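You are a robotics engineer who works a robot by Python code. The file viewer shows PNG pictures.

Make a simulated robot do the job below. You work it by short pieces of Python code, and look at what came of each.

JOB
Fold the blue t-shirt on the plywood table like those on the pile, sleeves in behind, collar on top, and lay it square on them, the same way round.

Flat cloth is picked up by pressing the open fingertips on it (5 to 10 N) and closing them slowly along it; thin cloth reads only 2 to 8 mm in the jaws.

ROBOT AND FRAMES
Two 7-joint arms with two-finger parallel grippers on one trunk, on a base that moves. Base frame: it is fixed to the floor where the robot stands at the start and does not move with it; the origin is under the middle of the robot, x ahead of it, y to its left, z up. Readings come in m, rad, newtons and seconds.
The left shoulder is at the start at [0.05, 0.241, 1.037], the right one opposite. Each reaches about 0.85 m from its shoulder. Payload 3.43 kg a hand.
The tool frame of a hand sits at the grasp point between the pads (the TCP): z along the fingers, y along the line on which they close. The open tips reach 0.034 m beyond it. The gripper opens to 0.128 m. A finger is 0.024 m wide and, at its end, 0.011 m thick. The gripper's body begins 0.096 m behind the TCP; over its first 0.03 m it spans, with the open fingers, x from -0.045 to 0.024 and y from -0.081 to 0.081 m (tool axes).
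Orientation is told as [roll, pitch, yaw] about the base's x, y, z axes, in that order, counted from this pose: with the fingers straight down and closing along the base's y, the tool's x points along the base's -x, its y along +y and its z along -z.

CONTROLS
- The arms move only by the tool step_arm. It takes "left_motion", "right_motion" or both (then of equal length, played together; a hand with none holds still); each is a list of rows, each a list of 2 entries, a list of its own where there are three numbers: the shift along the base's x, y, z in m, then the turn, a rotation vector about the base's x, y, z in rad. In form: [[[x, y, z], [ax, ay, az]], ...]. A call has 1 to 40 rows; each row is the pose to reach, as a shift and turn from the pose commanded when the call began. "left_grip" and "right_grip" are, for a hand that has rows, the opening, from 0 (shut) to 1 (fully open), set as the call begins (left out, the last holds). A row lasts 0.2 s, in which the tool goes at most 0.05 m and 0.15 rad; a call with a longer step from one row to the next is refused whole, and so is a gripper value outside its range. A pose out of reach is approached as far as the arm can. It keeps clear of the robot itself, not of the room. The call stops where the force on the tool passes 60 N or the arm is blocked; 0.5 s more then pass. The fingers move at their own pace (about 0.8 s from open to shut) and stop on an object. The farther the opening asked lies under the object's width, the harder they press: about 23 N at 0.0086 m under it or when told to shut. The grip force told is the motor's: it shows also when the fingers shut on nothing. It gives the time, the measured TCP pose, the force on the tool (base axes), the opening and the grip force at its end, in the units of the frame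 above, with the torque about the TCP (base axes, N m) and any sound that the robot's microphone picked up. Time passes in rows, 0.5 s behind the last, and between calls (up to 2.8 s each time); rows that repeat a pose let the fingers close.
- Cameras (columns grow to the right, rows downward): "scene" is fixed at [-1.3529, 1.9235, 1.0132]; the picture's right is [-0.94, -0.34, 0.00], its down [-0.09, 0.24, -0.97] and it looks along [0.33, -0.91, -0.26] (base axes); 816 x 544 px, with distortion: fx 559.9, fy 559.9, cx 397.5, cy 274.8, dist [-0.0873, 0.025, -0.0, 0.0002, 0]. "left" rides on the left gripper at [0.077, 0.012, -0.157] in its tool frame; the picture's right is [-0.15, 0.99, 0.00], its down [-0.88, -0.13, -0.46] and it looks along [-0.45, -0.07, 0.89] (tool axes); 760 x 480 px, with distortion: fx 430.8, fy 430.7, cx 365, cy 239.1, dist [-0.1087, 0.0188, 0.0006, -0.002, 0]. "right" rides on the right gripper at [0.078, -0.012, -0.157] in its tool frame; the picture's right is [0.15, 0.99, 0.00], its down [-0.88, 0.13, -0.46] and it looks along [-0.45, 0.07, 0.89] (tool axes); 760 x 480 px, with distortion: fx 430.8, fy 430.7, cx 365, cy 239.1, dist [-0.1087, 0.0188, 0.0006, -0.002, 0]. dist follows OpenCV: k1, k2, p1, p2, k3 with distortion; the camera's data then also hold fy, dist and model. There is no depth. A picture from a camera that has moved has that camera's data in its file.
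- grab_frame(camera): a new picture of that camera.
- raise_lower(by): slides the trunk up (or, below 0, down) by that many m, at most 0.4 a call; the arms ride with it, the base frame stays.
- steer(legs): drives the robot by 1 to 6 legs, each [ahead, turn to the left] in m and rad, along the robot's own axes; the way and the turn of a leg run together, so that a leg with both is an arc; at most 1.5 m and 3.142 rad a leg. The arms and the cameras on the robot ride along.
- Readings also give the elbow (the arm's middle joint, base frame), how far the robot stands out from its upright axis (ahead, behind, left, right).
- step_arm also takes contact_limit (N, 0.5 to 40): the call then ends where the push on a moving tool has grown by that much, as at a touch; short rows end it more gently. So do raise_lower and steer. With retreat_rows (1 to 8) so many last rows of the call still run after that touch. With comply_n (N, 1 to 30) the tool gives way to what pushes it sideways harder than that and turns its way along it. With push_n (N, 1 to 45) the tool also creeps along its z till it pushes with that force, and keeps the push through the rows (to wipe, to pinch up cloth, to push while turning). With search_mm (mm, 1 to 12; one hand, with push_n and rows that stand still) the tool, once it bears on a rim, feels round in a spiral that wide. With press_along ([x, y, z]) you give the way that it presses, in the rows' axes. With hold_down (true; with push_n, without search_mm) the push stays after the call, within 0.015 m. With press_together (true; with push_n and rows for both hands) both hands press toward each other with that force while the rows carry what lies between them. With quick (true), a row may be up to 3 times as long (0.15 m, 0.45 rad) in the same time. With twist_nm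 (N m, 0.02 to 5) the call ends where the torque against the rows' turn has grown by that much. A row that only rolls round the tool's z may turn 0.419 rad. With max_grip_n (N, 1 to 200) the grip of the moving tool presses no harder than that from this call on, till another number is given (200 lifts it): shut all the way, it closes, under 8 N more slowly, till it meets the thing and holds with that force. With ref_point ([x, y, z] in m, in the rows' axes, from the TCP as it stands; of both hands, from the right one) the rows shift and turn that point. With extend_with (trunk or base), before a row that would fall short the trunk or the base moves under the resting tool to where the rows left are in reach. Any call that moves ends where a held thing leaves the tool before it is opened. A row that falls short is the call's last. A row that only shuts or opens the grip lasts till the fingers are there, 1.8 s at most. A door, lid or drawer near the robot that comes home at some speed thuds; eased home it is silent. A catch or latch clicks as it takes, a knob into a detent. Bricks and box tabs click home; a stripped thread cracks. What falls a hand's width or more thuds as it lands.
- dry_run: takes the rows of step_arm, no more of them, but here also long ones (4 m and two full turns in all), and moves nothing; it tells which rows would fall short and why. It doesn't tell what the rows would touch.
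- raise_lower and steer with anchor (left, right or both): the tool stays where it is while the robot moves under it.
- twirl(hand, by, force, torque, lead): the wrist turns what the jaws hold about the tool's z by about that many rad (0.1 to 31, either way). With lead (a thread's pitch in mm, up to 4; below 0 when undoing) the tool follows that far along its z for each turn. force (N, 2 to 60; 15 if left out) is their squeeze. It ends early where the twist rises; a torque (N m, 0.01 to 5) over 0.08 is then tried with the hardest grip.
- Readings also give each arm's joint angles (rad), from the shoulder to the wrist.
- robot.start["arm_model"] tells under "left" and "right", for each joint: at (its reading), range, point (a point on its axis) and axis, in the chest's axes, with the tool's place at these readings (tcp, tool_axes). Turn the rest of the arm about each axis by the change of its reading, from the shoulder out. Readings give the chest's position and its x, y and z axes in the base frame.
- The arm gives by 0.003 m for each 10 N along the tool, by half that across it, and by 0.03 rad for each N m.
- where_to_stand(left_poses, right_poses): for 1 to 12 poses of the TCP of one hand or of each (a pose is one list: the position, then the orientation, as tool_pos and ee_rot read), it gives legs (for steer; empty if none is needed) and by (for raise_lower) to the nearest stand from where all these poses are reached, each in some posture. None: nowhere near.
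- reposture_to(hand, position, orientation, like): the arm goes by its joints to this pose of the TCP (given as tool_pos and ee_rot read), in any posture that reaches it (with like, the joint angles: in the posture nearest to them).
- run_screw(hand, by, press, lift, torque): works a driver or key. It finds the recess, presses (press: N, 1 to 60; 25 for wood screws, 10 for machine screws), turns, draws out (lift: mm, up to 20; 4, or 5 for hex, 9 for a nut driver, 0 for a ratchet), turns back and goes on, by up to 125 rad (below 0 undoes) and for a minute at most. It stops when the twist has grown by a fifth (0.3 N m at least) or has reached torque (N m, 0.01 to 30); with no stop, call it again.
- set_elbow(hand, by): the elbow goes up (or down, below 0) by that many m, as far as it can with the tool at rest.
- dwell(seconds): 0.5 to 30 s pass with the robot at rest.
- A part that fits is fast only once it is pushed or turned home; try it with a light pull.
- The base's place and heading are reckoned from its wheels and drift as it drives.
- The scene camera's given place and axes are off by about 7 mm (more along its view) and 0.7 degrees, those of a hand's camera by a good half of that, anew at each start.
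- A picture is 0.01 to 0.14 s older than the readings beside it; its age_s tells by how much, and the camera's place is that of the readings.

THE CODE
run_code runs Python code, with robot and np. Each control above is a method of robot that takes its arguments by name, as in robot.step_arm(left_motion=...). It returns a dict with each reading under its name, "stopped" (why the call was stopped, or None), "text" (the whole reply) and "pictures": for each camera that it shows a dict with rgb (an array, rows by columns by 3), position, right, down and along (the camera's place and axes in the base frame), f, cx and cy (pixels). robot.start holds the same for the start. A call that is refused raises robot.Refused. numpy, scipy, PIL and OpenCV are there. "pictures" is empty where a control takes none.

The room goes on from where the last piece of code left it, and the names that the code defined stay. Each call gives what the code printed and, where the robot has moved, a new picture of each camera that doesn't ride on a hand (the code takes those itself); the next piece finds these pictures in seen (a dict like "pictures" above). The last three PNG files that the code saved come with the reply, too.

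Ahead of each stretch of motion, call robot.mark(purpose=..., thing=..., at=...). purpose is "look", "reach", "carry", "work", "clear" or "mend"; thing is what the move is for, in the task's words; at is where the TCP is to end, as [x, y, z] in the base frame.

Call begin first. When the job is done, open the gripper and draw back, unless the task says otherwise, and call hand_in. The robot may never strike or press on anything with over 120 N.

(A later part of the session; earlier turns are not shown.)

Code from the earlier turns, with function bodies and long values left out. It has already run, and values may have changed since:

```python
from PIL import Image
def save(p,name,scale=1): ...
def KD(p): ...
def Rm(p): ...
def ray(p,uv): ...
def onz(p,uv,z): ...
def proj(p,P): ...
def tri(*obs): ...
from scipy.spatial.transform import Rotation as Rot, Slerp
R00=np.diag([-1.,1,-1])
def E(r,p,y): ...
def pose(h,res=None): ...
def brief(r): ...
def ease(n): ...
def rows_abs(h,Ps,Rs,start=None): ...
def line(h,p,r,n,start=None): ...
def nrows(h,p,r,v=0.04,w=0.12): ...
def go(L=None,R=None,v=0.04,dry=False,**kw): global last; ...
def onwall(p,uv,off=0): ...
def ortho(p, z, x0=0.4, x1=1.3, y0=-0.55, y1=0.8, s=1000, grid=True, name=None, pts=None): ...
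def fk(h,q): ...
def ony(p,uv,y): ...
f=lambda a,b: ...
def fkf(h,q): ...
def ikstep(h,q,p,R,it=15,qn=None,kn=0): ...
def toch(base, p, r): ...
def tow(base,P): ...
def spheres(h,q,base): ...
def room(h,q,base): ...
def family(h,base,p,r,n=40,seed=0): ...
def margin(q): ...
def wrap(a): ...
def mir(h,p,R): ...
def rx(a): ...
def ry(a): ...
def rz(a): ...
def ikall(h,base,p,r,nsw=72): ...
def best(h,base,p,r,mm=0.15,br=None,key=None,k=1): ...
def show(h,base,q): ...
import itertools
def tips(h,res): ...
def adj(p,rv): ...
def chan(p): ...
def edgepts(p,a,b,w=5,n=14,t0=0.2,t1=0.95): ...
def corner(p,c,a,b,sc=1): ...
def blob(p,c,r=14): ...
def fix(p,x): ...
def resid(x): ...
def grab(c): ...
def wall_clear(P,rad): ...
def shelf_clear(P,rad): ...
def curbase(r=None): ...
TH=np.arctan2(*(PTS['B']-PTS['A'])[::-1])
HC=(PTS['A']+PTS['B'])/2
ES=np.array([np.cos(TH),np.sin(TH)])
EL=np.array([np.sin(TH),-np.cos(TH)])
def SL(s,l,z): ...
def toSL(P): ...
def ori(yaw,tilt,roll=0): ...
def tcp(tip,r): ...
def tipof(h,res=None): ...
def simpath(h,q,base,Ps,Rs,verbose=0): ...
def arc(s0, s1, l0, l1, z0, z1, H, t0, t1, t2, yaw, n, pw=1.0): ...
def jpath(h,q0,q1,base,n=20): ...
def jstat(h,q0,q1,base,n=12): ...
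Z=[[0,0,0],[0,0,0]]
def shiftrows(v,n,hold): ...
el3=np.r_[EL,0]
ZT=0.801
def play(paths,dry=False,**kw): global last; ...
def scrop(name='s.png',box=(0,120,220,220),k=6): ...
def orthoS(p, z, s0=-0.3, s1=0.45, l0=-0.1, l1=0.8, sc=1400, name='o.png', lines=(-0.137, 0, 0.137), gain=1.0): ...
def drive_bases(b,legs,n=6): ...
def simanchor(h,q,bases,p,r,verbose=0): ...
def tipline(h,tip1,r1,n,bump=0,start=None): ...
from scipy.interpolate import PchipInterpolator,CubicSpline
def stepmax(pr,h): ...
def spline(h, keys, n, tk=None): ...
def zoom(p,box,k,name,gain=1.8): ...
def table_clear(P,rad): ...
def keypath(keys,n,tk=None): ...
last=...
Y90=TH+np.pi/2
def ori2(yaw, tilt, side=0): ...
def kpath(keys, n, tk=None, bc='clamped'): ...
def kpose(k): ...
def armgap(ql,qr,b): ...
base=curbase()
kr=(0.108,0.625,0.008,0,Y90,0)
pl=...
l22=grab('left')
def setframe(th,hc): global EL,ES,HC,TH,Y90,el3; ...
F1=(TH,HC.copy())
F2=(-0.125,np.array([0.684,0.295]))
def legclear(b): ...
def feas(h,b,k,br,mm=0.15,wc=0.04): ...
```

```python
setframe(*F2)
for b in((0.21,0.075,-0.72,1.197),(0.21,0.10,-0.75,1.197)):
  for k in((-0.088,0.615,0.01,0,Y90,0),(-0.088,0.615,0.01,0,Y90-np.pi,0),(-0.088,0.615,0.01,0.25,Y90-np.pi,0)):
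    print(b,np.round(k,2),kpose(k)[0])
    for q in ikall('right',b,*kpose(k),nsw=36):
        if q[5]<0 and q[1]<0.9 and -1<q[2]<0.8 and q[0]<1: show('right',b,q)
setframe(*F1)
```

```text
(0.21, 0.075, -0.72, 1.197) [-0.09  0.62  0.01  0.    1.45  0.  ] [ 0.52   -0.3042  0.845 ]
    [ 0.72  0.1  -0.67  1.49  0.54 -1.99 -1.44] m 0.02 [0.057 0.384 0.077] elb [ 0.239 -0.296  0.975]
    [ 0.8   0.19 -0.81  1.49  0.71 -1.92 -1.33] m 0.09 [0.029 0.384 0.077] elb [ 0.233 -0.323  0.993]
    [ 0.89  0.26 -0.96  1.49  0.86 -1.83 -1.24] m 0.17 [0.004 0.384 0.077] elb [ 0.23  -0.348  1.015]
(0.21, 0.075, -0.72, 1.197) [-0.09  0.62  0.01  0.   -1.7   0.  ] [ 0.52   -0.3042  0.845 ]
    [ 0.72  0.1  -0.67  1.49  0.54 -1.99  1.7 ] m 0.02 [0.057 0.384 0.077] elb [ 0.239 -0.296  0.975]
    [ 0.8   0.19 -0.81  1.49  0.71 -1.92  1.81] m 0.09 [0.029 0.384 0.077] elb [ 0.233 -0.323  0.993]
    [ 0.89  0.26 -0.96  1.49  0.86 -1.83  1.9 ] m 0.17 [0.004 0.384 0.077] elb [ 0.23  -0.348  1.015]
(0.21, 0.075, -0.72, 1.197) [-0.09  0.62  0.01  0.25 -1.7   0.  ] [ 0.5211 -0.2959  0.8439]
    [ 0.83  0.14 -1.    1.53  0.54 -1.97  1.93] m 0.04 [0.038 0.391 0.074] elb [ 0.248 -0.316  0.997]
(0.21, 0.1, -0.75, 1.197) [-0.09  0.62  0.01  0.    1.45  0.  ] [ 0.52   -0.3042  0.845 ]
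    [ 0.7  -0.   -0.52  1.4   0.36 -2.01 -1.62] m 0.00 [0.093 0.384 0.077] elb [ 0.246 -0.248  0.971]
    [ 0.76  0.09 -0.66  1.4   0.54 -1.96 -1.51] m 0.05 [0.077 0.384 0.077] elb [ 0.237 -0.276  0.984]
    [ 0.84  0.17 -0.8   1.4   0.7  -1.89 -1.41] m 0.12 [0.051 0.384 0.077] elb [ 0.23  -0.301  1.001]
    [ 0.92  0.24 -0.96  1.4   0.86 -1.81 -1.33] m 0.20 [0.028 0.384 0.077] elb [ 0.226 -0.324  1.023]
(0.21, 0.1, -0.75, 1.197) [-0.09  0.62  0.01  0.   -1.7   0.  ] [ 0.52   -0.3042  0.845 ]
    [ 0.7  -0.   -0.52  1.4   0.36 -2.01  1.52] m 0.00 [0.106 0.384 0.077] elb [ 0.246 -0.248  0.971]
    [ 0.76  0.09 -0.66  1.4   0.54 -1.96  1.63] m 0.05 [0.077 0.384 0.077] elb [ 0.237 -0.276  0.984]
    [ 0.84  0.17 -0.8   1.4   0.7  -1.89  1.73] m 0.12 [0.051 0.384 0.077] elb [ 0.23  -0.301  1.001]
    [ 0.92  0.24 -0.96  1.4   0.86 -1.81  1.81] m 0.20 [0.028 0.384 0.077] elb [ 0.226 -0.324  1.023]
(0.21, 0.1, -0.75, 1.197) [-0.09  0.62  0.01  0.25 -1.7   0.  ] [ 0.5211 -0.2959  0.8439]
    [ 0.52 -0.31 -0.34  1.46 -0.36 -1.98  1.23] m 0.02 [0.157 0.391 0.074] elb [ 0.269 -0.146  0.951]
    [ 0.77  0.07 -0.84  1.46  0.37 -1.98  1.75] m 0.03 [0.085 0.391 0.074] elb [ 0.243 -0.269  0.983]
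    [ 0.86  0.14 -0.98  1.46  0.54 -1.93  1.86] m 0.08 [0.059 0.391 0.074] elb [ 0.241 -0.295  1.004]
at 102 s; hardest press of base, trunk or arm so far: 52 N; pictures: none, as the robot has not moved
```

```python
out=[]
for dx,hy in itertools.product((0,0.03,0.06),(0.295,0.315)):
  setframe(-0.125,[0.684+dx+(hy-0.295)*0.126,hy])
  for bx,by,hd in itertools.product((0.20,0.23),(0.075,0.10),(-0.62,-0.75)):
    b=(bx,by,hd,1.2)
    F=[q for q in ikall('right',b,*kpose((-0.088,0.615,0.01,0,Y90,0)),nsw=72) if q[5]<0 and q[1]<0.9 and -1.5<q[2]<0.8 and q[0]<1.4 and abs(q[5])<1.86]
    wc=max([room('right',q,b)[0] for q in F] or [-1])
    tl=next((t for t in(0.2,0.3,0.4,0.5,0.6,0.7,0.8) if len(feas('left',b,(0.108,0.625,0.01,-t,Y90,0),1))>=3),None)
    if wc>0.04 and tl: print(dx,hy,b,'leg',legclear(b),'wall %.3f'%wc,'left tilt',tl)
setframe(*F1)
```

```text
0 0.295 (0.2, 0.1, -0.75, 1.2) leg 0.066 wall 0.043 left tilt 0.4
0 0.315 (0.2, 0.1, -0.75, 1.2) leg 0.066 wall 0.052 left tilt 0.4
0.03 0.295 (0.2, 0.075, -0.75, 1.2) leg 0.065 wall 0.056 left tilt 0.4
0.03 0.295 (0.2, 0.1, -0.75, 1.2) leg 0.066 wall 0.082 left tilt 0.6
0.03 0.295 (0.23, 0.1, -0.75, 1.2) leg 0.036 wall 0.047 left tilt 0.4
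0.03 0.315 (0.2, 0.075, -0.75, 1.2) leg 0.065 wall 0.054 left tilt 0.3
0.03 0.315 (0.2, 0.1, -0.75, 1.2) leg 0.066 wall 0.080 left tilt 0.5
0.03 0.315 (0.23, 0.1, -0.75, 1.2) leg 0.036 wall 0.056 left tilt 0.4
0.06 0.295 (0.2, 0.075, -0.75, 1.2) leg 0.065 wall 0.106 left tilt 0.6
0.06 0.295 (0.2, 0.1, -0.75, 1.2) leg 0.066 wall 0.140 left tilt 0.8
0.06 0.295 (0.23, 0.075, -0.75, 1.2) leg 0.037 wall 0.060 left tilt 0.4
0.06 0.295 (0.23, 0.1, -0.75, 1.2) leg 0.036 wall 0.086 left tilt 0.6
0.06 0.315 (0.2, 0.075, -0.62, 1.2) leg 0.078 wall 0.052 left tilt 0.8
0.06 0.315 (0.2, 0.075, -0.75, 1.2) leg 0.065 wall 0.105 left tilt 0.5
0.06 0.315 (0.2, 0.1, -0.75, 1.2) leg 0.066 wall 0.140 left tilt 0.6
0.06 0.315 (0.23, 0.075, -0.75, 1.2) leg 0.037 wall 0.058 left tilt 0.3
0.06 0.315 (0.23, 0.1, -0.62, 1.2) leg 0.052 wall 0.042 left tilt 0.7
0.06 0.315 (0.23, 0.1, -0.75, 1.2) leg 0.036 wall 0.084 left tilt 0.5
at 102 s; hardest press of base, trunk or arm so far: 52 N; pictures: none, as the robot has not moved
```

```python
B=drive_bases(curbase(),[[-0.13,-0.07]]);print(np.round(B[-1],3),[legclear(b) for b in B],[np.round(room('right',last['right_joint angles'],b),3)[0] for b in B])
robot.mark(purpose='reach',thing='near edge of the blue t-shirt (step back)',at=[0.77,-0.27,0.96])
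last=robot.steer(legs=[[-0.13,-0.07]]);brief(last)
l23=grab('left');r23=grab('right')
orthoS(l23,ZT+0.006,s0=-0.2,s1=0.25,l0=-0.15,l1=0.55,sc=1800,gain=1.6,name='o1.png')
orthoS(r23,ZT+0.008,s0=-0.2,s1=0.25,l0=0.1,l1=0.8,sc=1800,gain=1.6,name='o2.png')
```

```text
[ 0.221  0.074 -0.084  1.198] [np.float64(0.025), np.float64(0.044), np.float64(0.063), np.float64(0.082), np.float64(0.101), np.float64(0.121)] [np.float64(0.161), np.float64(0.14), np.float64(0.12), np.float64(0.102), np.float64(0.086), np.float64(0.075)]
t 103.8 stopped None
  left [0.7266 0.1376 0.9551] [-0.002  0.002 -0.012] F [-0.1, 1.1, -0.8] gap 0.0175 gf 0.1 elb [0.579, 0.389, 1.265]
  right [ 0.7697 -0.2626  0.9626] [-0.005 -0.382 -0.012] F [0.8, -0.9, -0.9] gap 0.0382 gf 0.0 elb [0.445, -0.311, 1.004]
   trunk travel left (down, up): [-0.369, 0.032] | robot x, y, heading: [0.215, 0.0779, -0.083] | stands out: [0.6, 0.28, 0.41, 0.43] | chest position: [0.2167, 0.0742, 1.1976] | hardest press of base, trunk or arm so far: 52 N | stops so far: 2
at 104 s; hardest press of base, trunk or arm so far: 52 N; pictures: scene, o1.png, o2.png
```

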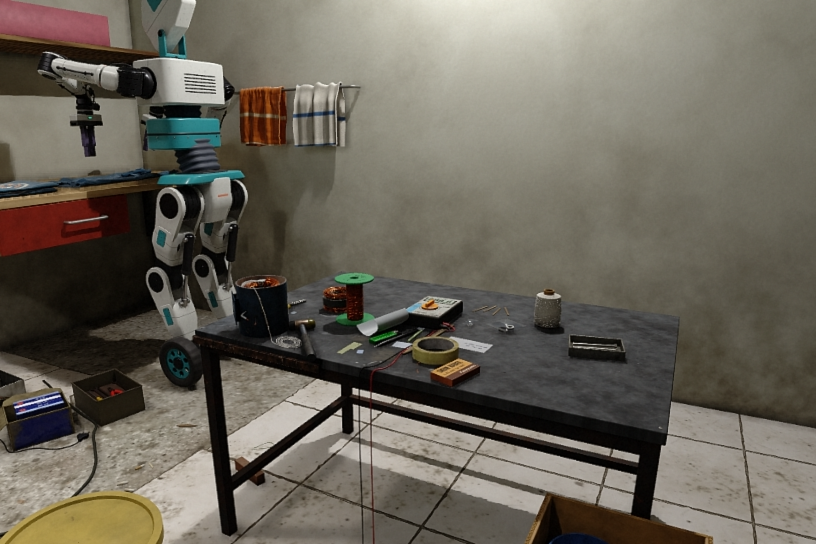

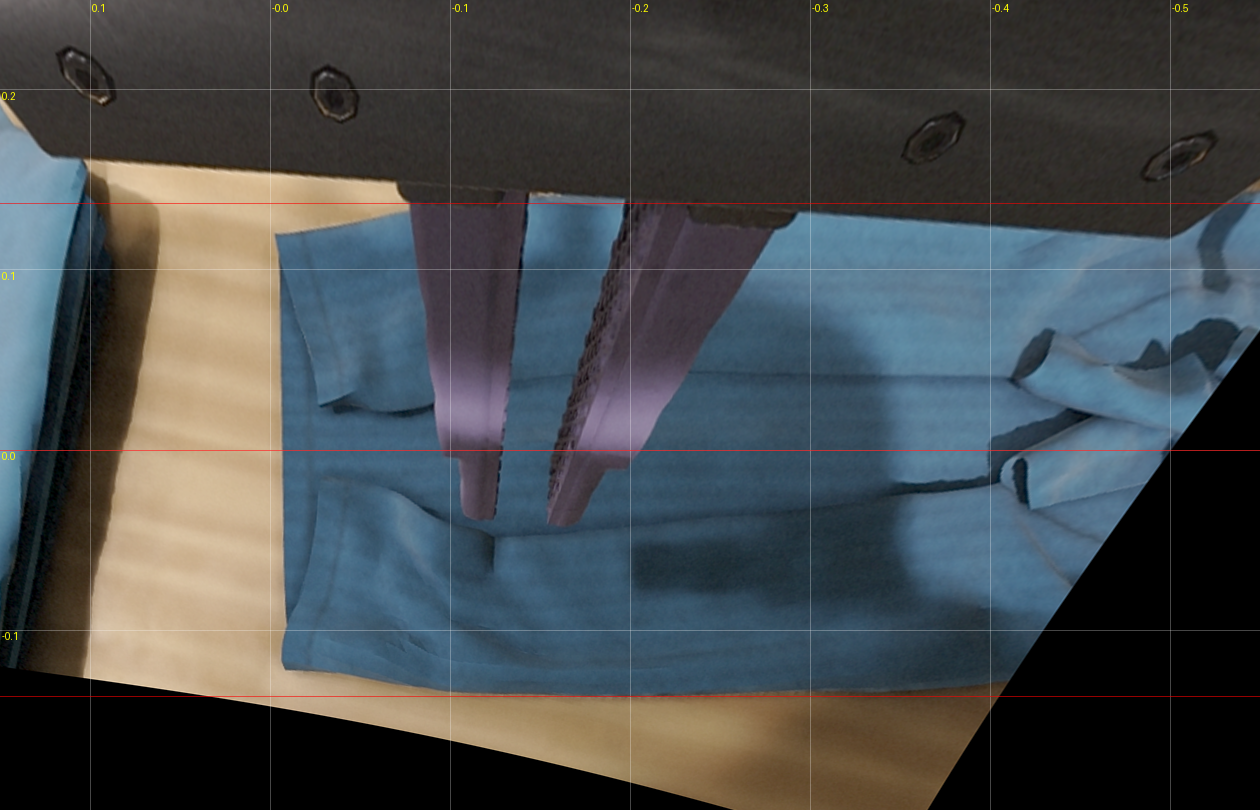

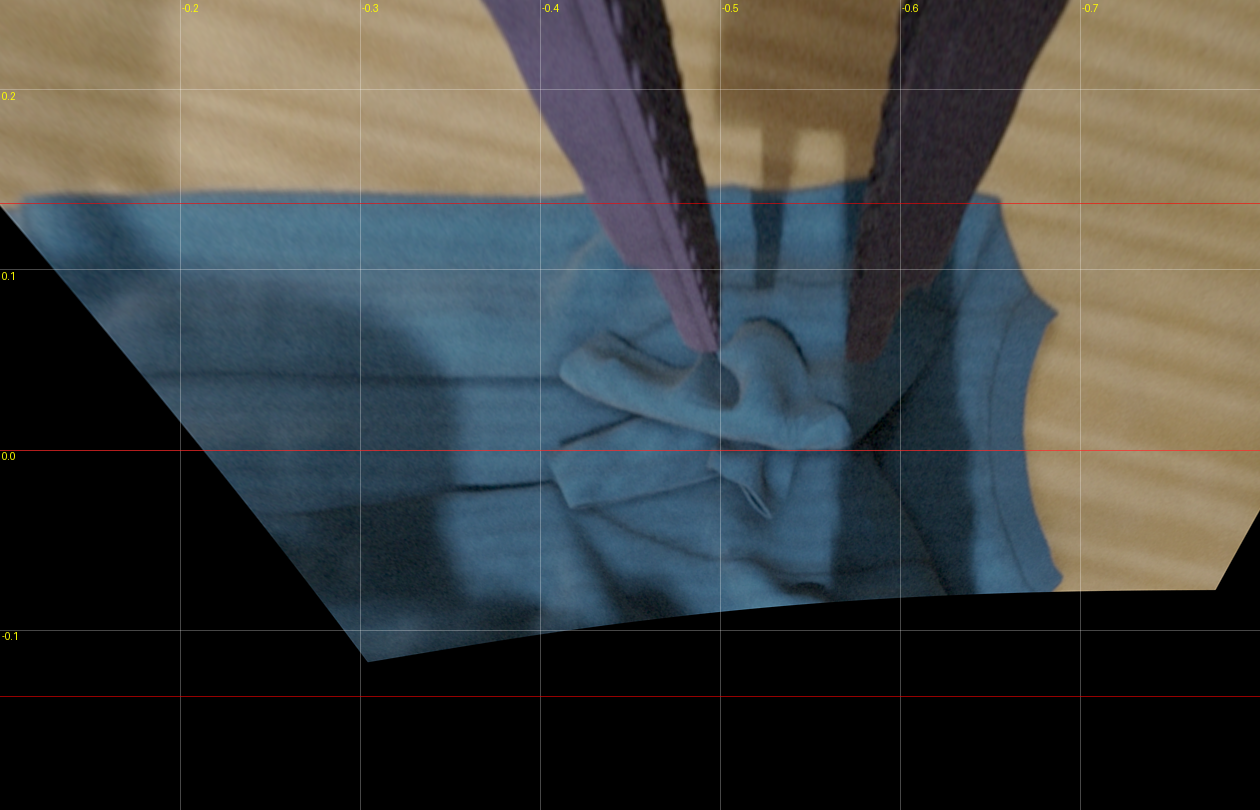

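```python
base=curbase();F2=(-0.125,np.array([0.715,0.305]))
kL=(-0.10,0.125,0.028,0.0,TH,0);kR=(-0.087,0.53,0.034,0.4,TH,0)
pl=line('left',*kpose(kL),6);pr=line('right',*kpose(kR),6)
ql=simpath('left',last['left_joint angles'],base,*pl)[-1];qr=simpath('right',last['right_joint angles'],base,*pr)[-1]
def dragpath(p,r,us):
    dth=F2[0]-F1[0];Rz=rz(dth)[:2,:2];c=np.linalg.solve(np.eye(2)-Rz,F2[1]-Rz@F1[1]);Ps=[];Rs=[]
    for u in us:
        q=np.array(p,float);q[:2]=c+rz(dth*u)[:2,:2]@(p[:2]-c);Ps.append(q);Rs.append(Rot.from_euler('z',dth*u)*r)
    return Ps,Rs
dl=dragpath(pl[0][-1]-[0,0,0.02],pl[1][-1],ease(10));dr=dragpath(pr[0][-1]-[0,0,0.02],pr[1][-1],ease(10));print(dl[0][-1],dr[0][-1])
simpath('left',ql,base,*dl,verbose=20);simpath('right',qr,base,*dr,verbose=3)
robot.mark(purpose='reach',thing='near edge of the blue t-shirt',at=list(map(float,pl[0][-1])))
play({'left':pl,'right':pr},left_grip=1,right_grip=1)
last=robot.step_arm(left_motion=[Z]*10,right_motion=[Z]*10,push_n=6,press_along=[0,0,-1]);brief(last)
print(toSL([tipof('left'),tipof('right')]),tipof('left')[2],tipof('right')[2])
l24=grab('left');r24=grab('right');save(l24,'l.png',1.4);zoom(r24,(0,0,760,480),1.4,'r.png',1.5)
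```

```text
left maxerr 0.0000 minmargin 0.49 wall 0.609 shelf 0.218 table 0.095
right maxerr 0.0000 minmargin 0.14 wall 0.048 shelf 0.219 table 0.094
[0.6002 0.1934 0.843 ] [ 0.5495 -0.2084  0.8463]
left maxerr 0.0000 minmargin 0.37 wall 0.601 shelf 0.313 table 0.075
     [ 1.67  0.4  -2.09  1.61 -1.48  1.08 -1.85] [0.    0.471 0.608 0.313 0.075] [0.59 0.39 1.22]
     [ 1.75  0.6  -2.2   2.03 -1.67  1.04 -1.77] [0.    0.368 0.603 0.336 0.075] [0.56 0.45 1.23]
right maxerr 0.0000 minmargin 0.09 wall 0.036 shelf 0.338 table 0.074
     [ 0.35  0.49 -0.21  1.82  0.52 -1.64  0.18] [0.    0.371 0.047 0.338 0.074] [ 0.35 -0.32  0.95]
     [ 0.18  0.51 -0.17  2.05  0.48 -1.69  0.3 ] [0.    0.313 0.039 0.373 0.074] [ 0.3  -0.32  0.93]
     [-0.    0.51 -0.16  2.28  0.4  -1.75  0.44] [0.    0.234 0.036 0.418 0.074] [ 0.25 -0.32  0.93]
     [-0.13  0.49 -0.18  2.42  0.31 -1.78  0.53] [0.    0.089 0.038 0.453 0.074] [ 0.22 -0.31  0.92]
     [-0.13  0.49 -0.18  2.42  0.31 -1.78  0.53] [0.    0.089 0.038 0.453 0.074] [ 0.22 -0.31  0.92]
t 105.8 stopped None
  left [0.6959 0.1409 0.8627] [0.    0.003 0.061] F [0.6, 0.9, -0.5] gap 0.1281 gf 0.0 elb [0.585, 0.391, 1.223]
  right [ 0.7197 -0.2631  0.8661] [ 0.    -0.4    0.059] F [1.4, -0.1, 0.0] gap 0.1281 gf 0.0 elb [0.362, -0.324, 0.954]
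   left joints allow a turn about the tool's z of: [1.047, -5.061] | right joints allow a turn about the tool's z of: [3.142, -3.665] | trunk travel left (down, up): [-0.369, 0.032] | robot x, y, heading: [0.2145, 0.0779, -0.083] | stands out: [0.56, 0.28, 0.42, 0.45] | chest position: [0.2165, 0.0742, 1.1976] | hardest press of base, trunk or arm so far: 52 N | stops so far: 2
   left tip [-0.1004  0.1252] 0.8287 [1.691, 0.4, -2.054, 1.593, -1.456, 1.136, -1.859]
   right tip [-0.0872  0.5299] 0.8348 [0.414, 0.496, -0.208, 1.803, 0.545, -1.677, 0.168]
t 108.2 stopped None
  left [0.6955 0.1409 0.8407] [0.    0.003 0.061] F [0.5, 2.5, 1.6] gap 0.1281 gf 0.0 elb [0.587, 0.387, 1.211]
  right [ 0.7193 -0.2632  0.8422] [-0.002 -0.4    0.059] F [0.9, 1.3, 1.3] gap 0.1281 gf 0.1 elb [0.353, -0.322, 0.948]
   left joints allow a turn about the tool's z of: [1.047, -4.887] | right joints allow a turn about the tool's z of: [3.142, -3.665] | trunk travel left (down, up): [-0.369, 0.032] | robot x, y, heading: [0.2184, 0.0741, -0.085] | stands out: [0.56, 0.28, 0.41, 0.45] | chest position: [0.2163, 0.0743, 1.1977] | hardest press of base, trunk or arm so far: 52 N | stops so far: 2
[[-0.1008  0.1252]
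 [-0.0876  0.5301]] 0.8067001529998853 0.8108839888360286
at 108 s; hardest press of base, trunk or arm so far: 52 N; pictures: scene, l.png, r.png
```

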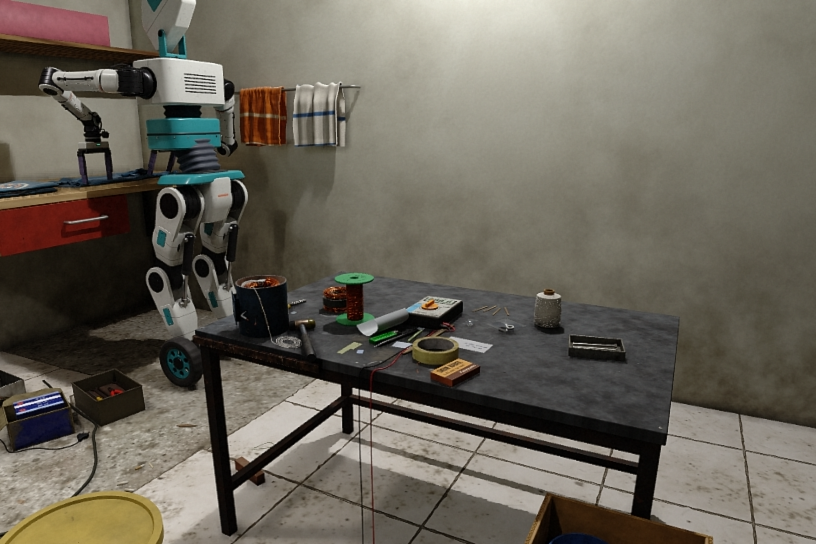

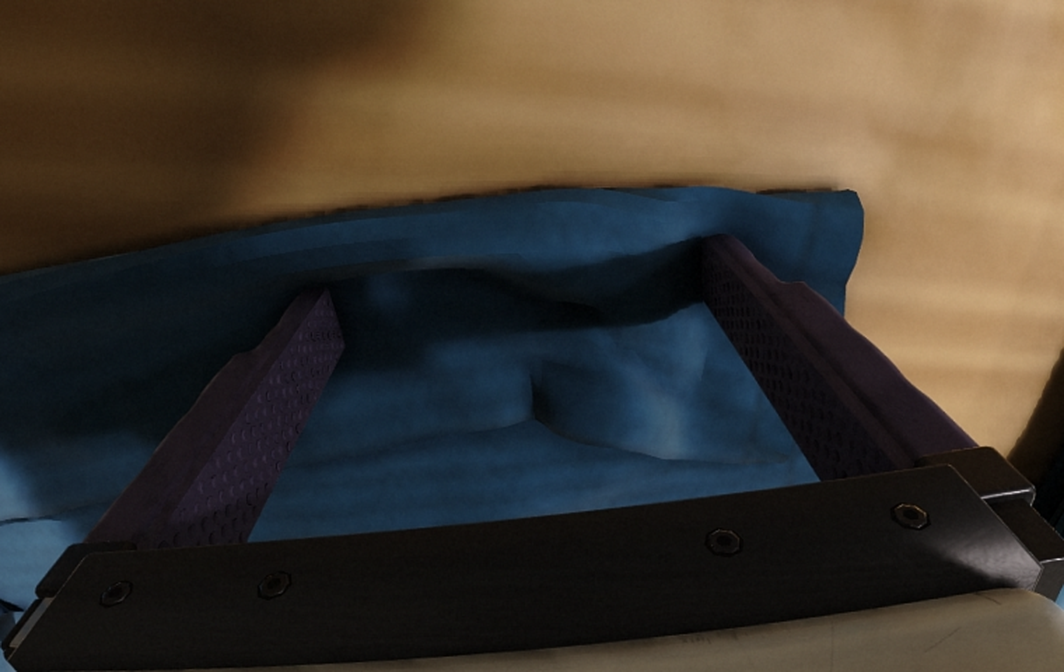

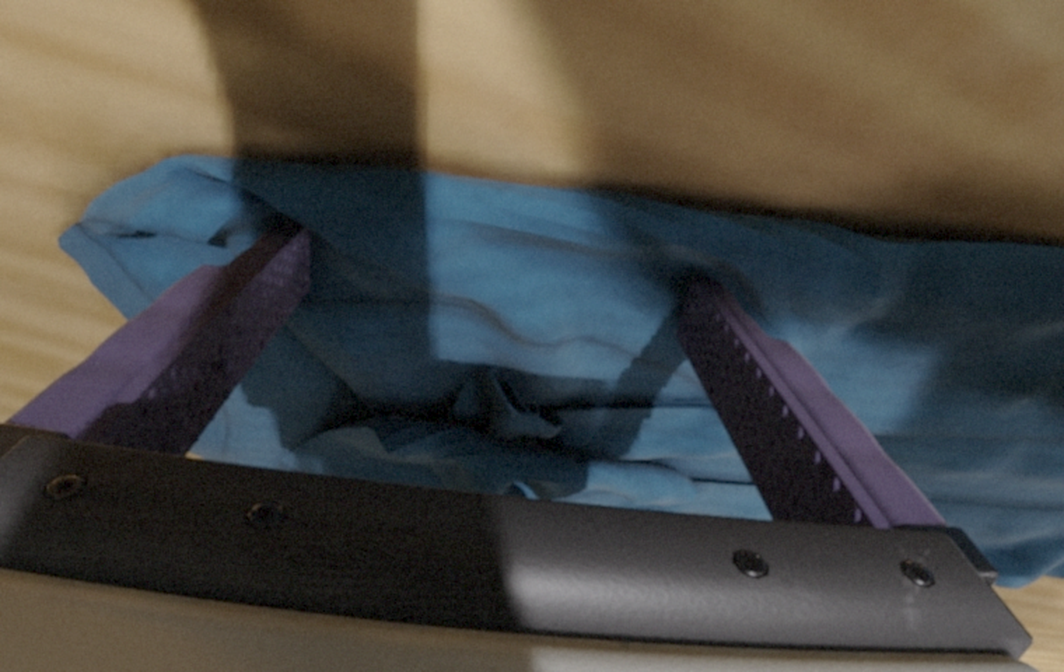

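```python
PL0,RL0=pose('left');PR0,RR0=pose('right')
us=[0,0,0,0.03,0.09,0.16,0.2]
robot.mark(purpose='work',thing='slide the blue t-shirt toward the table edge',at=[0.60,0.193,0.84])
play({'left':dragpath(PL0,RL0,us),'right':dragpath(PR0,RR0,us)},push_n=5,press_along=[0,0,-1])
l25=grab('left');r25=grab('right')
Image.fromarray(np.vstack([np.hstack([l24['rgb'],l25['rgb']])[80:380],np.hstack([r24['rgb'],r25['rgb']])[80:380]])).point(lambda v:255*(v/255)**0.6).save('l.png')
```

```text
t 110.2 stopped None
  left [0.6767 0.15   0.8392] [-0.002 -0.005  0.019] F [0.6, 1.1, 4.2] gap 0.1279 gf 0.1 elb [0.583, 0.4, 1.214]
  right [ 0.6855 -0.2552  0.8404] [-0.003 -0.408  0.026] F [1.6, -0.2, 5.3] gap 0.1281 gf 0.0 elb [0.324, -0.324, 0.939]
   left joints allow a turn about the tool's z of: [1.047, -4.887] | right joints allow a turn about the tool's z of: [2.618, -3.84] | trunk travel left (down, up): [-0.369, 0.032] | robot x, y, heading: [0.2185, 0.0741, -0.085] | stands out: [0.53, 0.28, 0.42, 0.46] | chest position: [0.216, 0.0744, 1.1977] | hardest press of base, trunk or arm so far: 52 N | stops so far: 2
   left tip [-0.1188  0.1151] 0.8052 [1.66, 0.431, -2.087, 1.67, -1.534, 1.084, -1.831]
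   right tip [-0.1206  0.5206] 0.8092 [0.262, 0.506, -0.194, 1.918, 0.497, -1.634, 0.234]
at 110 s; hardest press of base, trunk or arm so far: 52 N; pictures: scene, l.png
```

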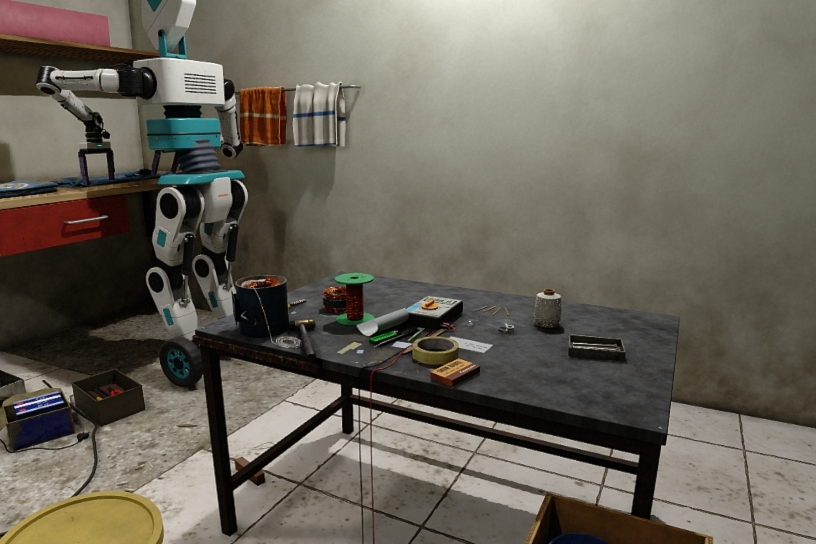

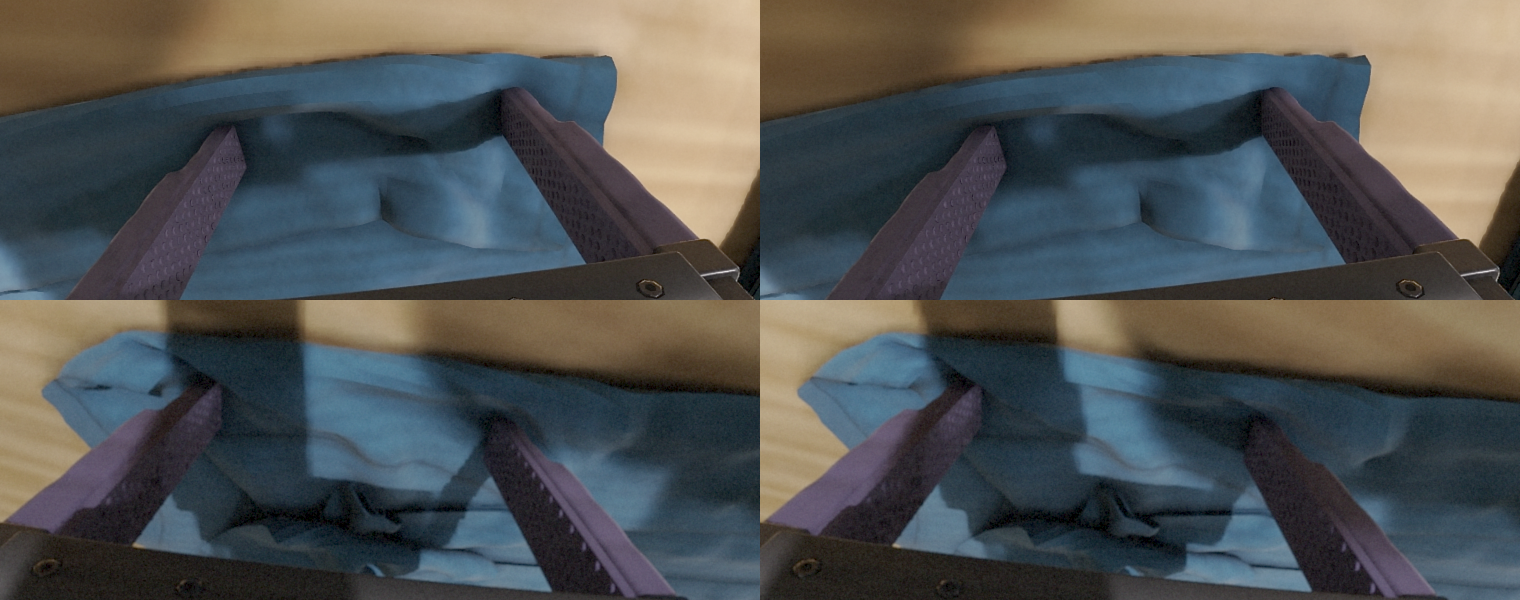

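```python
us=0.2+0.8*ease(10)
PL0[2]=pose('left')[0][2];PR0[2]=pose('right')[0][2]
play({'left':dragpath(PL0,RL0,us),'right':dragpath(PR0,RR0,us)},push_n=5,press_along=[0,0,-1])
setframe(*F2);print(toSL([tipof('left'),tipof('right')]))
l26=grab('left');r26=grab('right')
Image.fromarray(np.vstack([np.hstack([l24['rgb'],l26['rgb']])[80:380],np.hstack([r24['rgb'],r26['rgb']])[80:380]])).point(lambda v:255*(v/255)**0.6).save('l.png')
```

```text
t 112.9 stopped None
  left [0.5996 0.1928 0.8389] [ 0.    0.   -0.12] F [2.2, 0.4, 6.6] gap 0.1279 gf 0.2 elb [0.562, 0.451, 1.223]
  right [ 0.549  -0.2085  0.8403] [-0.005 -0.4   -0.122] F [2.6, -2.2, 6.8] gap 0.1281 gf 0.0 elb [0.216, -0.313, 0.924]
   left joints allow a turn about the tool's z of: [1.222, -4.887] | right joints allow a turn about the tool's z of: [1.396, -4.363] | trunk travel left (down, up): [-0.369, 0.032] | robot x, y, heading: [0.2185, 0.0741, -0.085] | stands out: [0.42, 0.28, 0.47, 0.45] | chest position: [0.216, 0.0742, 1.1977] | hardest press of base, trunk or arm so far: 52 N | stops so far: 2
   left tip [-0.1934  0.0677] 0.8049 [1.709, 0.607, -2.161, 2.025, -1.7, 1.063, -1.763]
   right tip [-0.2546  0.4679] 0.809 [-0.14, 0.499, -0.192, 2.412, 0.297, -1.756, 0.531]
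[[-0.1005  0.1257]
 [-0.0874  0.5303]]
at 113 s; hardest press of base, trunk or arm so far: 52 N; pictures: scene, l.png
```

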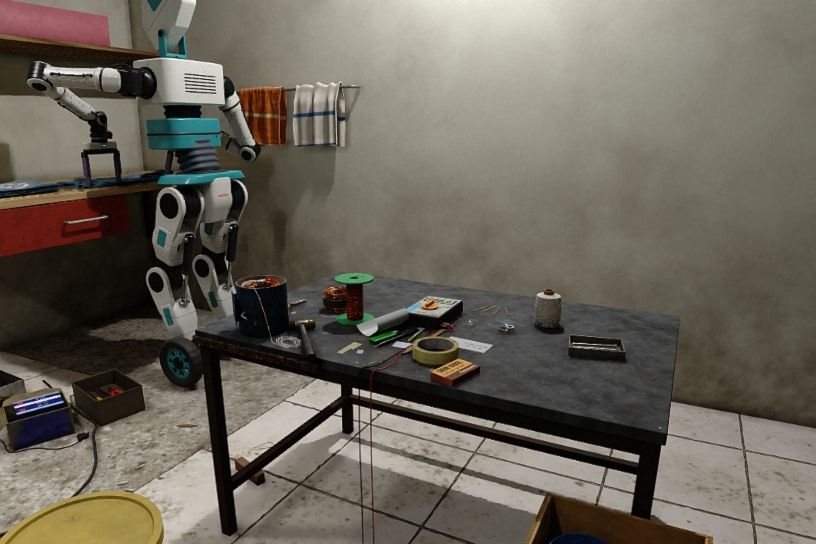

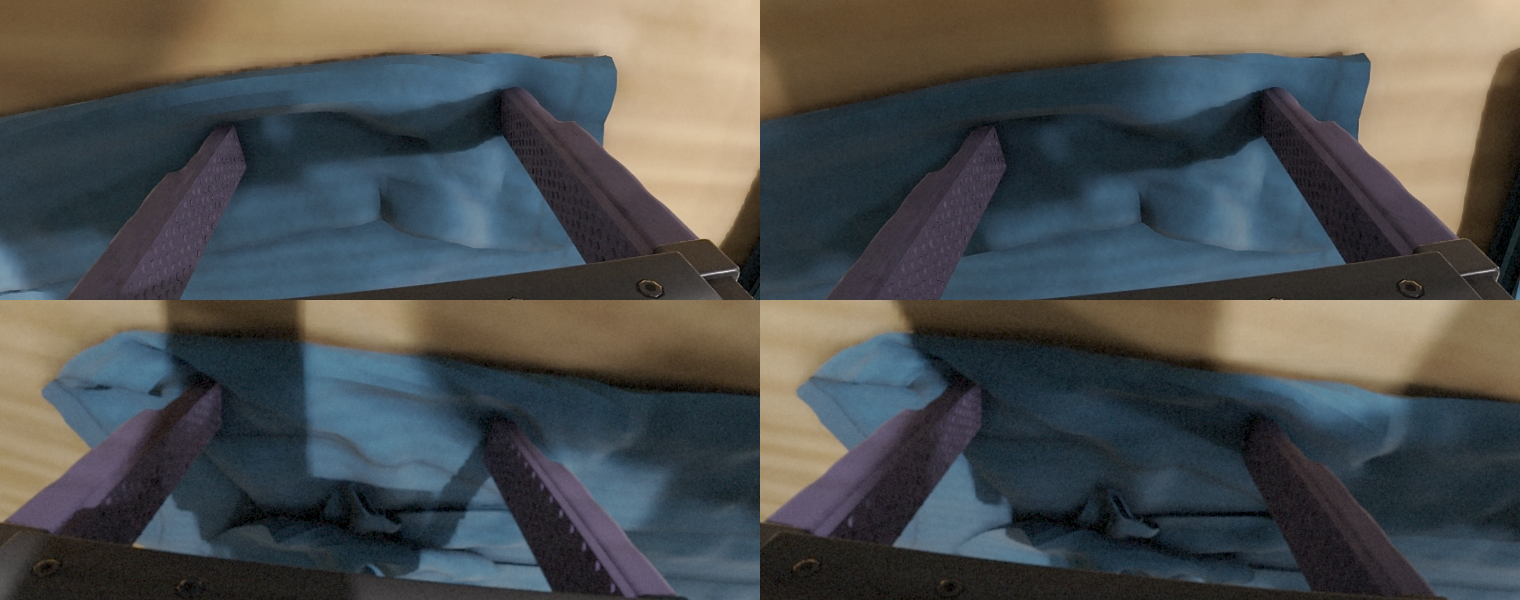

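```python
def curkey(h,res=None,yaw_hint=None):
    # present (s,l,h,tilt,yaw,side) when side==0
    t=tipof(h,res);e=(res or last)[h+'_ee_rot'];s,l=toSL(t)[0];return (s,l,t[2]-ZT,-e[1],e[2],0)
def simboth(ql,qr,b,pl,pr,verbose=0,name=''):
    print('==',name,'steps',[ (np.linalg.norm(np.diff(np.array(p[0]),axis=0),axis=1).max().round(3),round(max((y*x.inv()).magnitude() for x,y in zip(p[1],p[1][1:])),3)) for p in(pl,pr)])
    A=simpath('left',ql,b,*pl,verbose=verbose);B=simpath('right',qr,b,*pr,verbose=verbose)
    g=[armgap(a,c,b) for a,c in zip(A,B)];print('   armgap',min(g),'at',g.index(min(g)),'q6R',min(c[5] for c in B).round(2),'q2',min(c[1] for c in A).round(2),min(c[1] for c in B).round(2));return A[-1],B[-1]
base=curbase();ql=last['left_joint angles'];qr=last['right_joint angles']
k0L=curkey('left');k0R=curkey('right')
k1L=(0.06,0.10,0.13,0.0,TH+1.3,0);k1R=(-0.04,0.52,0.10,0.45,TH+0.0,0)
pl1=kpath([k0L,(-0.085,0.125,0.05,0,TH+0.25,0),k1L],14,tk=[0,0.33,1]);pr1=kpath([k0R,(-0.08,0.53,0.045,0.45,TH,0),k1R],14,tk=[0,0.33,1])
ql,qr=simboth(ql,qr,base,pl1,pr1,name='lift')
legs=[[0,-0.55],[-0.04,-0.14]];B=drive_bases(base,legs);print(np.round(B[-1],3),min(legclear(b) for b in B))
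qs=[qr]
for b in B: qs.append(ikstep('right',qs[-1],*toch(b,*kpose(k1R)))[0])
print('anchored',np.min([room('right',q,b) for q,b in zip(qs[1:],B)],0),min(margin(q) for q in qs),min(armgap(ql,q,b) for q,b in zip(qs[1:],B)),qs[-1].round(2));qr=qs[-1]
b3=B[-1];p,R,_,_=fkf('left',ql);pw=tow(b3,p);rw=Rot.from_matrix(rz(b3[2])@R@R00);tw=pw+0.034*(rw.as_matrix()@R00)[:,2]
k2L=(*toSL(tw)[0],tw[2]-ZT,0,rw.as_euler('xyz')[2],0);print(np.round(k2L,3))
kgL=(0.108,0.622,0.012,-0.6,Y90,0);kgR=(-0.085,0.608,0.006,0,Y90,0)
pl3=kpath([k2L,(0.108,0.61,0.06,-0.6,Y90,0)],14);pr3=kpath([k1R,(-0.085,0.608,0.06,0,Y90,0)],18)
pl3=(pl3[0]+[pl3[0][-1]]*4,pl3[1]+[pl3[1][-1]]*4)
ql,qr=simboth(ql,qr,b3,pl3,pr3,verbose=6,name='approach')
ql,qr=simboth(ql,qr,b3,kpath([(0.108,0.61,0.06,-0.6,Y90,0),kgL],4),kpath([(-0.085,0.608,0.06,0,Y90,0),kgR],4),verbose=6,name='down')
QG=(ql,qr)
```

```text
== lift steps [(np.float64(0.024), 0.149), (np.float64(0.011), 0.014)]
left maxerr 0.0000 minmargin 0.41 wall 0.602 shelf 0.183 table 0.074
right maxerr 0.0000 minmargin 0.00 wall 0.028 shelf 0.377 table 0.070
   armgap (np.float64(0.233), (9, 8)) at 0 q6R -2.01 q2 0.5 0.47
[ 0.186  0.1   -0.775  1.198] 0.06
anchored [0.0339 0.377  0.1228] 4.198044636360976e-07 (np.float64(0.031), (10, 7)) [ 0.82 -0.04 -0.83  1.61  0.48 -1.72  0.34]
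[0.028 0.457 0.13  0.    0.485 0.   ]
== approach steps [(np.float64(0.018), 0.121), (np.float64(0.008), 0.136)]
left maxerr 0.0000 minmargin 0.55 wall 0.280 shelf 0.178 table 0.111
     [ 1.85  0.49 -2.01  1.4  -1.26  1.32 -1.05] [0.    0.555 0.32  0.178 0.196] [0.68 0.14 1.27]
     [ 1.66  0.43 -1.92  1.03 -1.09  1.15 -0.92] [0.    0.646 0.294 0.196 0.158] [0.67 0.11 1.22]
     [ 1.51  0.41 -1.89  0.96 -1.08  0.74 -0.59] [0.    0.674 0.281 0.232 0.112] [0.67 0.11 1.17]
     [ 1.51  0.41 -1.89  0.96 -1.08  0.72 -0.58] [0.    0.672 0.28  0.233 0.111] [0.67 0.11 1.17]
right maxerr 0.0000 minmargin 0.22 wall 0.051 shelf 0.320 table 0.127
     [ 0.82 -0.04 -0.82  1.6   0.5  -1.72  0.33] [0.    0.288 0.1   0.376 0.157] [ 0.24 -0.25  1.  ]
     [ 0.95  0.03 -0.81  1.39  0.81 -1.73 -0.25] [0.    0.274 0.068 0.347 0.149] [ 0.24 -0.29  1.03]
     [ 1.12  0.02 -0.97  1.11  0.96 -1.79 -1.06] [0.    0.218 0.057 0.32  0.134] [ 0.26 -0.3   1.07]
     [ 1.14  0.05 -1.05  1.12  0.95 -1.79 -1.33] [0.    0.22  0.051 0.326 0.127] [ 0.26 -0.31  1.08]
   armgap (np.float64(0.033), (10, 7)) at 0 q6R -1.79 q2 0.41 -0.04
== down steps [(np.float64(0.017), 0.0), (np.float64(0.019), 0.0)]
left maxerr 0.0000 minmargin 0.68 wall 0.268 shelf 0.237 table 0.063
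     [ 1.49  0.39 -1.89  0.93 -1.08  0.71 -0.59] [0.    0.676 0.279 0.237 0.103] [0.67 0.11 1.17]
     [ 1.39  0.31 -1.86  0.78 -1.05  0.7  -0.69] [0.    0.707 0.268 0.266 0.063] [0.65 0.09 1.14]
right maxerr 0.0000 minmargin 0.24 wall 0.052 shelf 0.332 table 0.073
     [ 1.13  0.05 -1.05  1.11  0.95 -1.77 -1.33] [0.    0.236 0.052 0.332 0.119] [ 0.26 -0.3   1.07]
     [ 1.07  0.04 -1.09  1.06  0.91 -1.68 -1.36] [0.    0.33  0.059 0.364 0.073] [ 0.25 -0.3   1.06]
   armgap (np.float64(0.044), (8, 9)) at 3 q6R -1.77 q2 0.31 0.04
at 113 s; hardest press of base, trunk or arm so far: 52 N; pictures: none, as the robot has not moved
```

```python
ql,qr=QG
aL=(0.108,0.345,0.262,-0.75,Y90,0.25);aR=(-0.085,0.345,0.255,0.0,Y90,0.35)
plu=kpath([kgL,(0.108,0.57,0.07,-0.6,Y90,0.03),(0.108,0.45,0.185,-0.66,Y90,0.14),aL],16,tk=[0,0.27,0.62,1])
pru=kpath([kgR,(-0.085,0.56,0.063,0,Y90,0.08),(-0.085,0.445,0.178,0,Y90,0.25),aR],16,tk=[0,0.27,0.62,1])
ql,qr=simboth(ql,qr,b3,plu,pru,verbose=5,name='up')
for legs in([[0,0.6],[0.05,0.25]],):
    B=drive_bases(b3,legs);print(np.round(B[-1],3),min(legclear(b) for b in B))
    a=simanchor('left',ql,B,*kpose(aL));c=simanchor('right',qr,B,*kpose(aR));print(armgap(a,c,B[-1]))
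    b4=B[-1]
    for tl,sl,tr in((-1.15,0.2,-0.3),(-1.2,0.3,-0.45)):
        eL=(0.108,0.105,0.045,tl,Y90,sl);eR=(-0.085,0.115,0.04,tr,Y90,0.15)
        simboth(a,c,b4,kpath([aL,(0.108,0.255,0.185,-0.85,Y90,0.25),(0.108,0.15,0.085,-1.05,Y90,sl),eL],16,tk=[0,0.38,0.73,1]),kpath([aR,(-0.085,0.26,0.18,-0.1,Y90,0.3),(-0.085,0.16,0.08,tr*0.8,Y90,0.2),eR],16,tk=[0,0.38,0.73,1]),verbose=8,name='lay')
```

```text
== up steps [(np.float64(0.031), 0.032), (np.float64(0.03), 0.031)]
left maxerr 0.0000 minmargin 0.52 wall 0.272 shelf 0.144 table 0.067
     [ 1.41  0.33 -1.87  0.82 -1.06  0.69 -0.67] [0.    0.698 0.272 0.261 0.067] [0.66 0.09 1.14]
     [ 1.69  0.68 -2.    1.37 -1.21  0.65 -0.42] [0.    0.565 0.355 0.194 0.155] [0.7  0.19 1.22]
     [ 1.98  1.13 -2.04  1.78 -1.32  0.75 -0.42] [0.    0.529 0.482 0.162 0.251] [0.68 0.33 1.25]
     [ 2.12  1.43 -1.98  1.93 -1.3   0.9  -0.58] [0.    0.583 0.565 0.144 0.302] [0.64 0.42 1.22]
     [ 2.12  1.43 -1.98  1.93 -1.3   0.9  -0.58] [0.    0.583 0.565 0.144 0.302] [0.64 0.42 1.22]
right maxerr 0.0000 minmargin 0.00 wall 0.056 shelf 0.295 table 0.077
     [ 1.07  0.04 -1.09  1.08  0.91 -1.69 -1.35] [0.    0.322 0.058 0.362 0.077] [ 0.25 -0.3   1.06]
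     [ 1.1   0.02 -1.04  1.42  0.92 -1.84 -1.08] [0.    0.172 0.061 0.334 0.164] [ 0.26 -0.3   1.07]
     [ 1.2  -0.19 -1.01  1.59  0.9  -1.98 -0.8 ] [0.    0.031 0.11  0.315 0.259] [ 0.31 -0.25  1.1 ]
     [ 1.32 -0.38 -1.01  1.54  0.92 -2.01 -0.65] [0.    0.    0.159 0.295 0.286] [ 0.34 -0.21  1.14]
     [ 1.32 -0.38 -1.01  1.54  0.92 -2.01 -0.65] [0.    0.    0.159 0.295 0.286] [ 0.34 -0.21  1.14]
   armgap (np.float64(0.045), (8, 9)) at 0 q6R -2.01 q2 0.33 -0.38
[0.235 0.098 0.075 1.198] 0.089
left anchor maxerr 0.0000 minmargin 0.50 wall 0.565 shelf 0.144 table 0.302 [ 1.78  0.1  -1.72  1.17 -0.9   0.85 -0.99] [0.57 0.38 1.26]
right anchor maxerr 0.0000 minmargin 0.00 wall 0.106 shelf 0.238 table 0.288 [ 1.6   0.64 -1.1   2.41  1.62 -2.01  0.35] [ 0.57 -0.29  1.21]
(np.float64(0.097), (8, 9))
== lay steps [(np.float64(0.029), 0.039), (np.float64(0.028), 0.031)]
left maxerr 0.0000 minmargin 0.25 wall 0.569 shelf 0.146 table 0.048
     [ 1.78  0.11 -1.72  1.18 -0.9   0.85 -1.  ] [0.    0.513 0.569 0.146 0.298] [0.57 0.38 1.26]
     [ 1.36  0.44 -1.58  1.13 -0.76  0.93 -1.58] [0.    0.841 0.702 0.277 0.157] [0.54 0.48 1.14]
     [ 1.14  0.22 -1.42  0.29 -0.57  1.46 -2.17] [0.    0.252 0.702 0.377 0.048] [0.54 0.41 1.07]
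right maxerr 0.0000 minmargin 0.00 wall 0.172 shelf 0.233 table 0.102
     [ 1.6   0.62 -1.12  2.41  1.61 -2.01  0.35] [0.    0.    0.172 0.237 0.314] [ 0.58 -0.29  1.21]
     [ 1.44  0.1  -1.51  1.89  1.3  -1.92  0.4 ] [0.    0.09  0.232 0.261 0.188] [ 0.61 -0.13  1.16]
     [ 1.33 -0.28 -1.65  1.23  1.25 -1.81  0.17] [0.    0.122 0.232 0.321 0.102] [ 0.58 -0.01  1.13]
   armgap (np.float64(0.019), (3, 6)) at 15 q6R -2.01 q2 0.11 -0.28
== lay steps [(np.float64(0.029), 0.048), (np.float64(0.028), 0.053)]
left maxerr 0.0000 minmargin 0.18 wall 0.569 shelf 0.146 table 0.035
     [ 1.78  0.11 -1.72  1.18 -0.9   0.85 -1.  ] [0.    0.512 0.569 0.146 0.298] [0.57 0.38 1.26]
     [ 1.36  0.47 -1.58  1.19 -0.79  0.88 -1.6 ] [0.    0.868 0.702 0.281 0.156] [0.54 0.48 1.14]
     [ 1.11  0.2  -1.37  0.22 -0.56  1.49 -2.31] [0.    0.183 0.702 0.392 0.035] [0.54 0.4  1.06]
right maxerr 0.0239 minmargin 0.00 wall 0.171 shelf 0.234 table 0.095
     [ 1.6   0.62 -1.12  2.41  1.61 -2.01  0.35] [0.    0.002 0.171 0.237 0.314] [ 0.58 -0.29  1.21]
     [ 1.45  0.05 -1.52  1.83  1.33 -1.95  0.4 ] [0.    0.055 0.232 0.261 0.187] [ 0.61 -0.11  1.16]
     [ 1.35 -0.4  -1.74  0.99  1.35 -1.87  0.13] [0.024 0.    0.232 0.332 0.095] [0.56 0.02 1.13]
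   armgap (np.float64(-0.004), (3, 6)) at 15 q6R -2.01 q2 0.11 -0.4
at 113 s; hardest press of base, trunk or arm so far: 52 N; pictures: none, as the robot has not moved
```

```python
import inspect, time
print(Y90,ZT,TH,HC,ES,EL)
pl=grab('left');pr=grab('right')
Image.fromarray(np.hstack([pl['rgb'],pr['rgb']])).save('a.png')
s=robot.grab_frame(camera='scene')['pictures']['scene']['rgb'];Image.fromarray(s).resize((1632,1088),Image.LANCZOS).save('s.png')
print(last['text'])
```

```text
1.4457963267948966 0.801 -0.125 [0.715 0.305] [ 0.9922 -0.1247] [-0.1247 -0.9922]
t: 112.9
left_tool_pos: [0.5996, 0.1928, 0.8389]
left_ee_rot: [0.0, 0.0, -0.12]
left_wrist_force: [2.2, 0.4, 6.6]
left_moment: [-0.16, 0.11, -0.06]
left_finger_gap: 0.1279
left_grasp_force: 0.2
left_joint angles: [1.709, 0.607, -2.161, 2.025, -1.7, 1.063, -1.763]
left_elbow: [0.562, 0.451, 1.223]
right_tool_pos: [0.549, -0.2085, 0.8403]
right_ee_rot: [-0.005, -0.4, -0.122]
right_wrist_force: [2.6, -2.2, 6.8]
right_moment: [0.19, 0.15, 0.06]
right_finger_gap: 0.1281
right_grasp_force: 0.0
right_joint angles: [-0.14, 0.499, -0.192, 2.412, 0.297, -1.756, 0.531]
right_elbow: [0.216, -0.313, 0.924]
left joints allow a turn about the tool's z of: [1.222, -4.887]
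right joints allow a turn about the tool's z of: [1.396, -4.363]
trunk travel left (down, up): [-0.369, 0.032]
robot x, y, heading: [0.2185, 0.0741, -0.085]
stands out: [0.42, 0.28, 0.47, 0.45]
chest position: [0.216, 0.0742, 1.1977]
chest axes: [[0.9966, -0.0819, 0.0005], [0.0819, 0.9966, 0.0001], [-0.0005, -0.0001, 1.0]]
hardest press of base, trunk or arm so far: 52 N
stops so far: 2
at 113 s; hardest press of base, trunk or arm so far: 52 N; pictures: a.png, s.png
```

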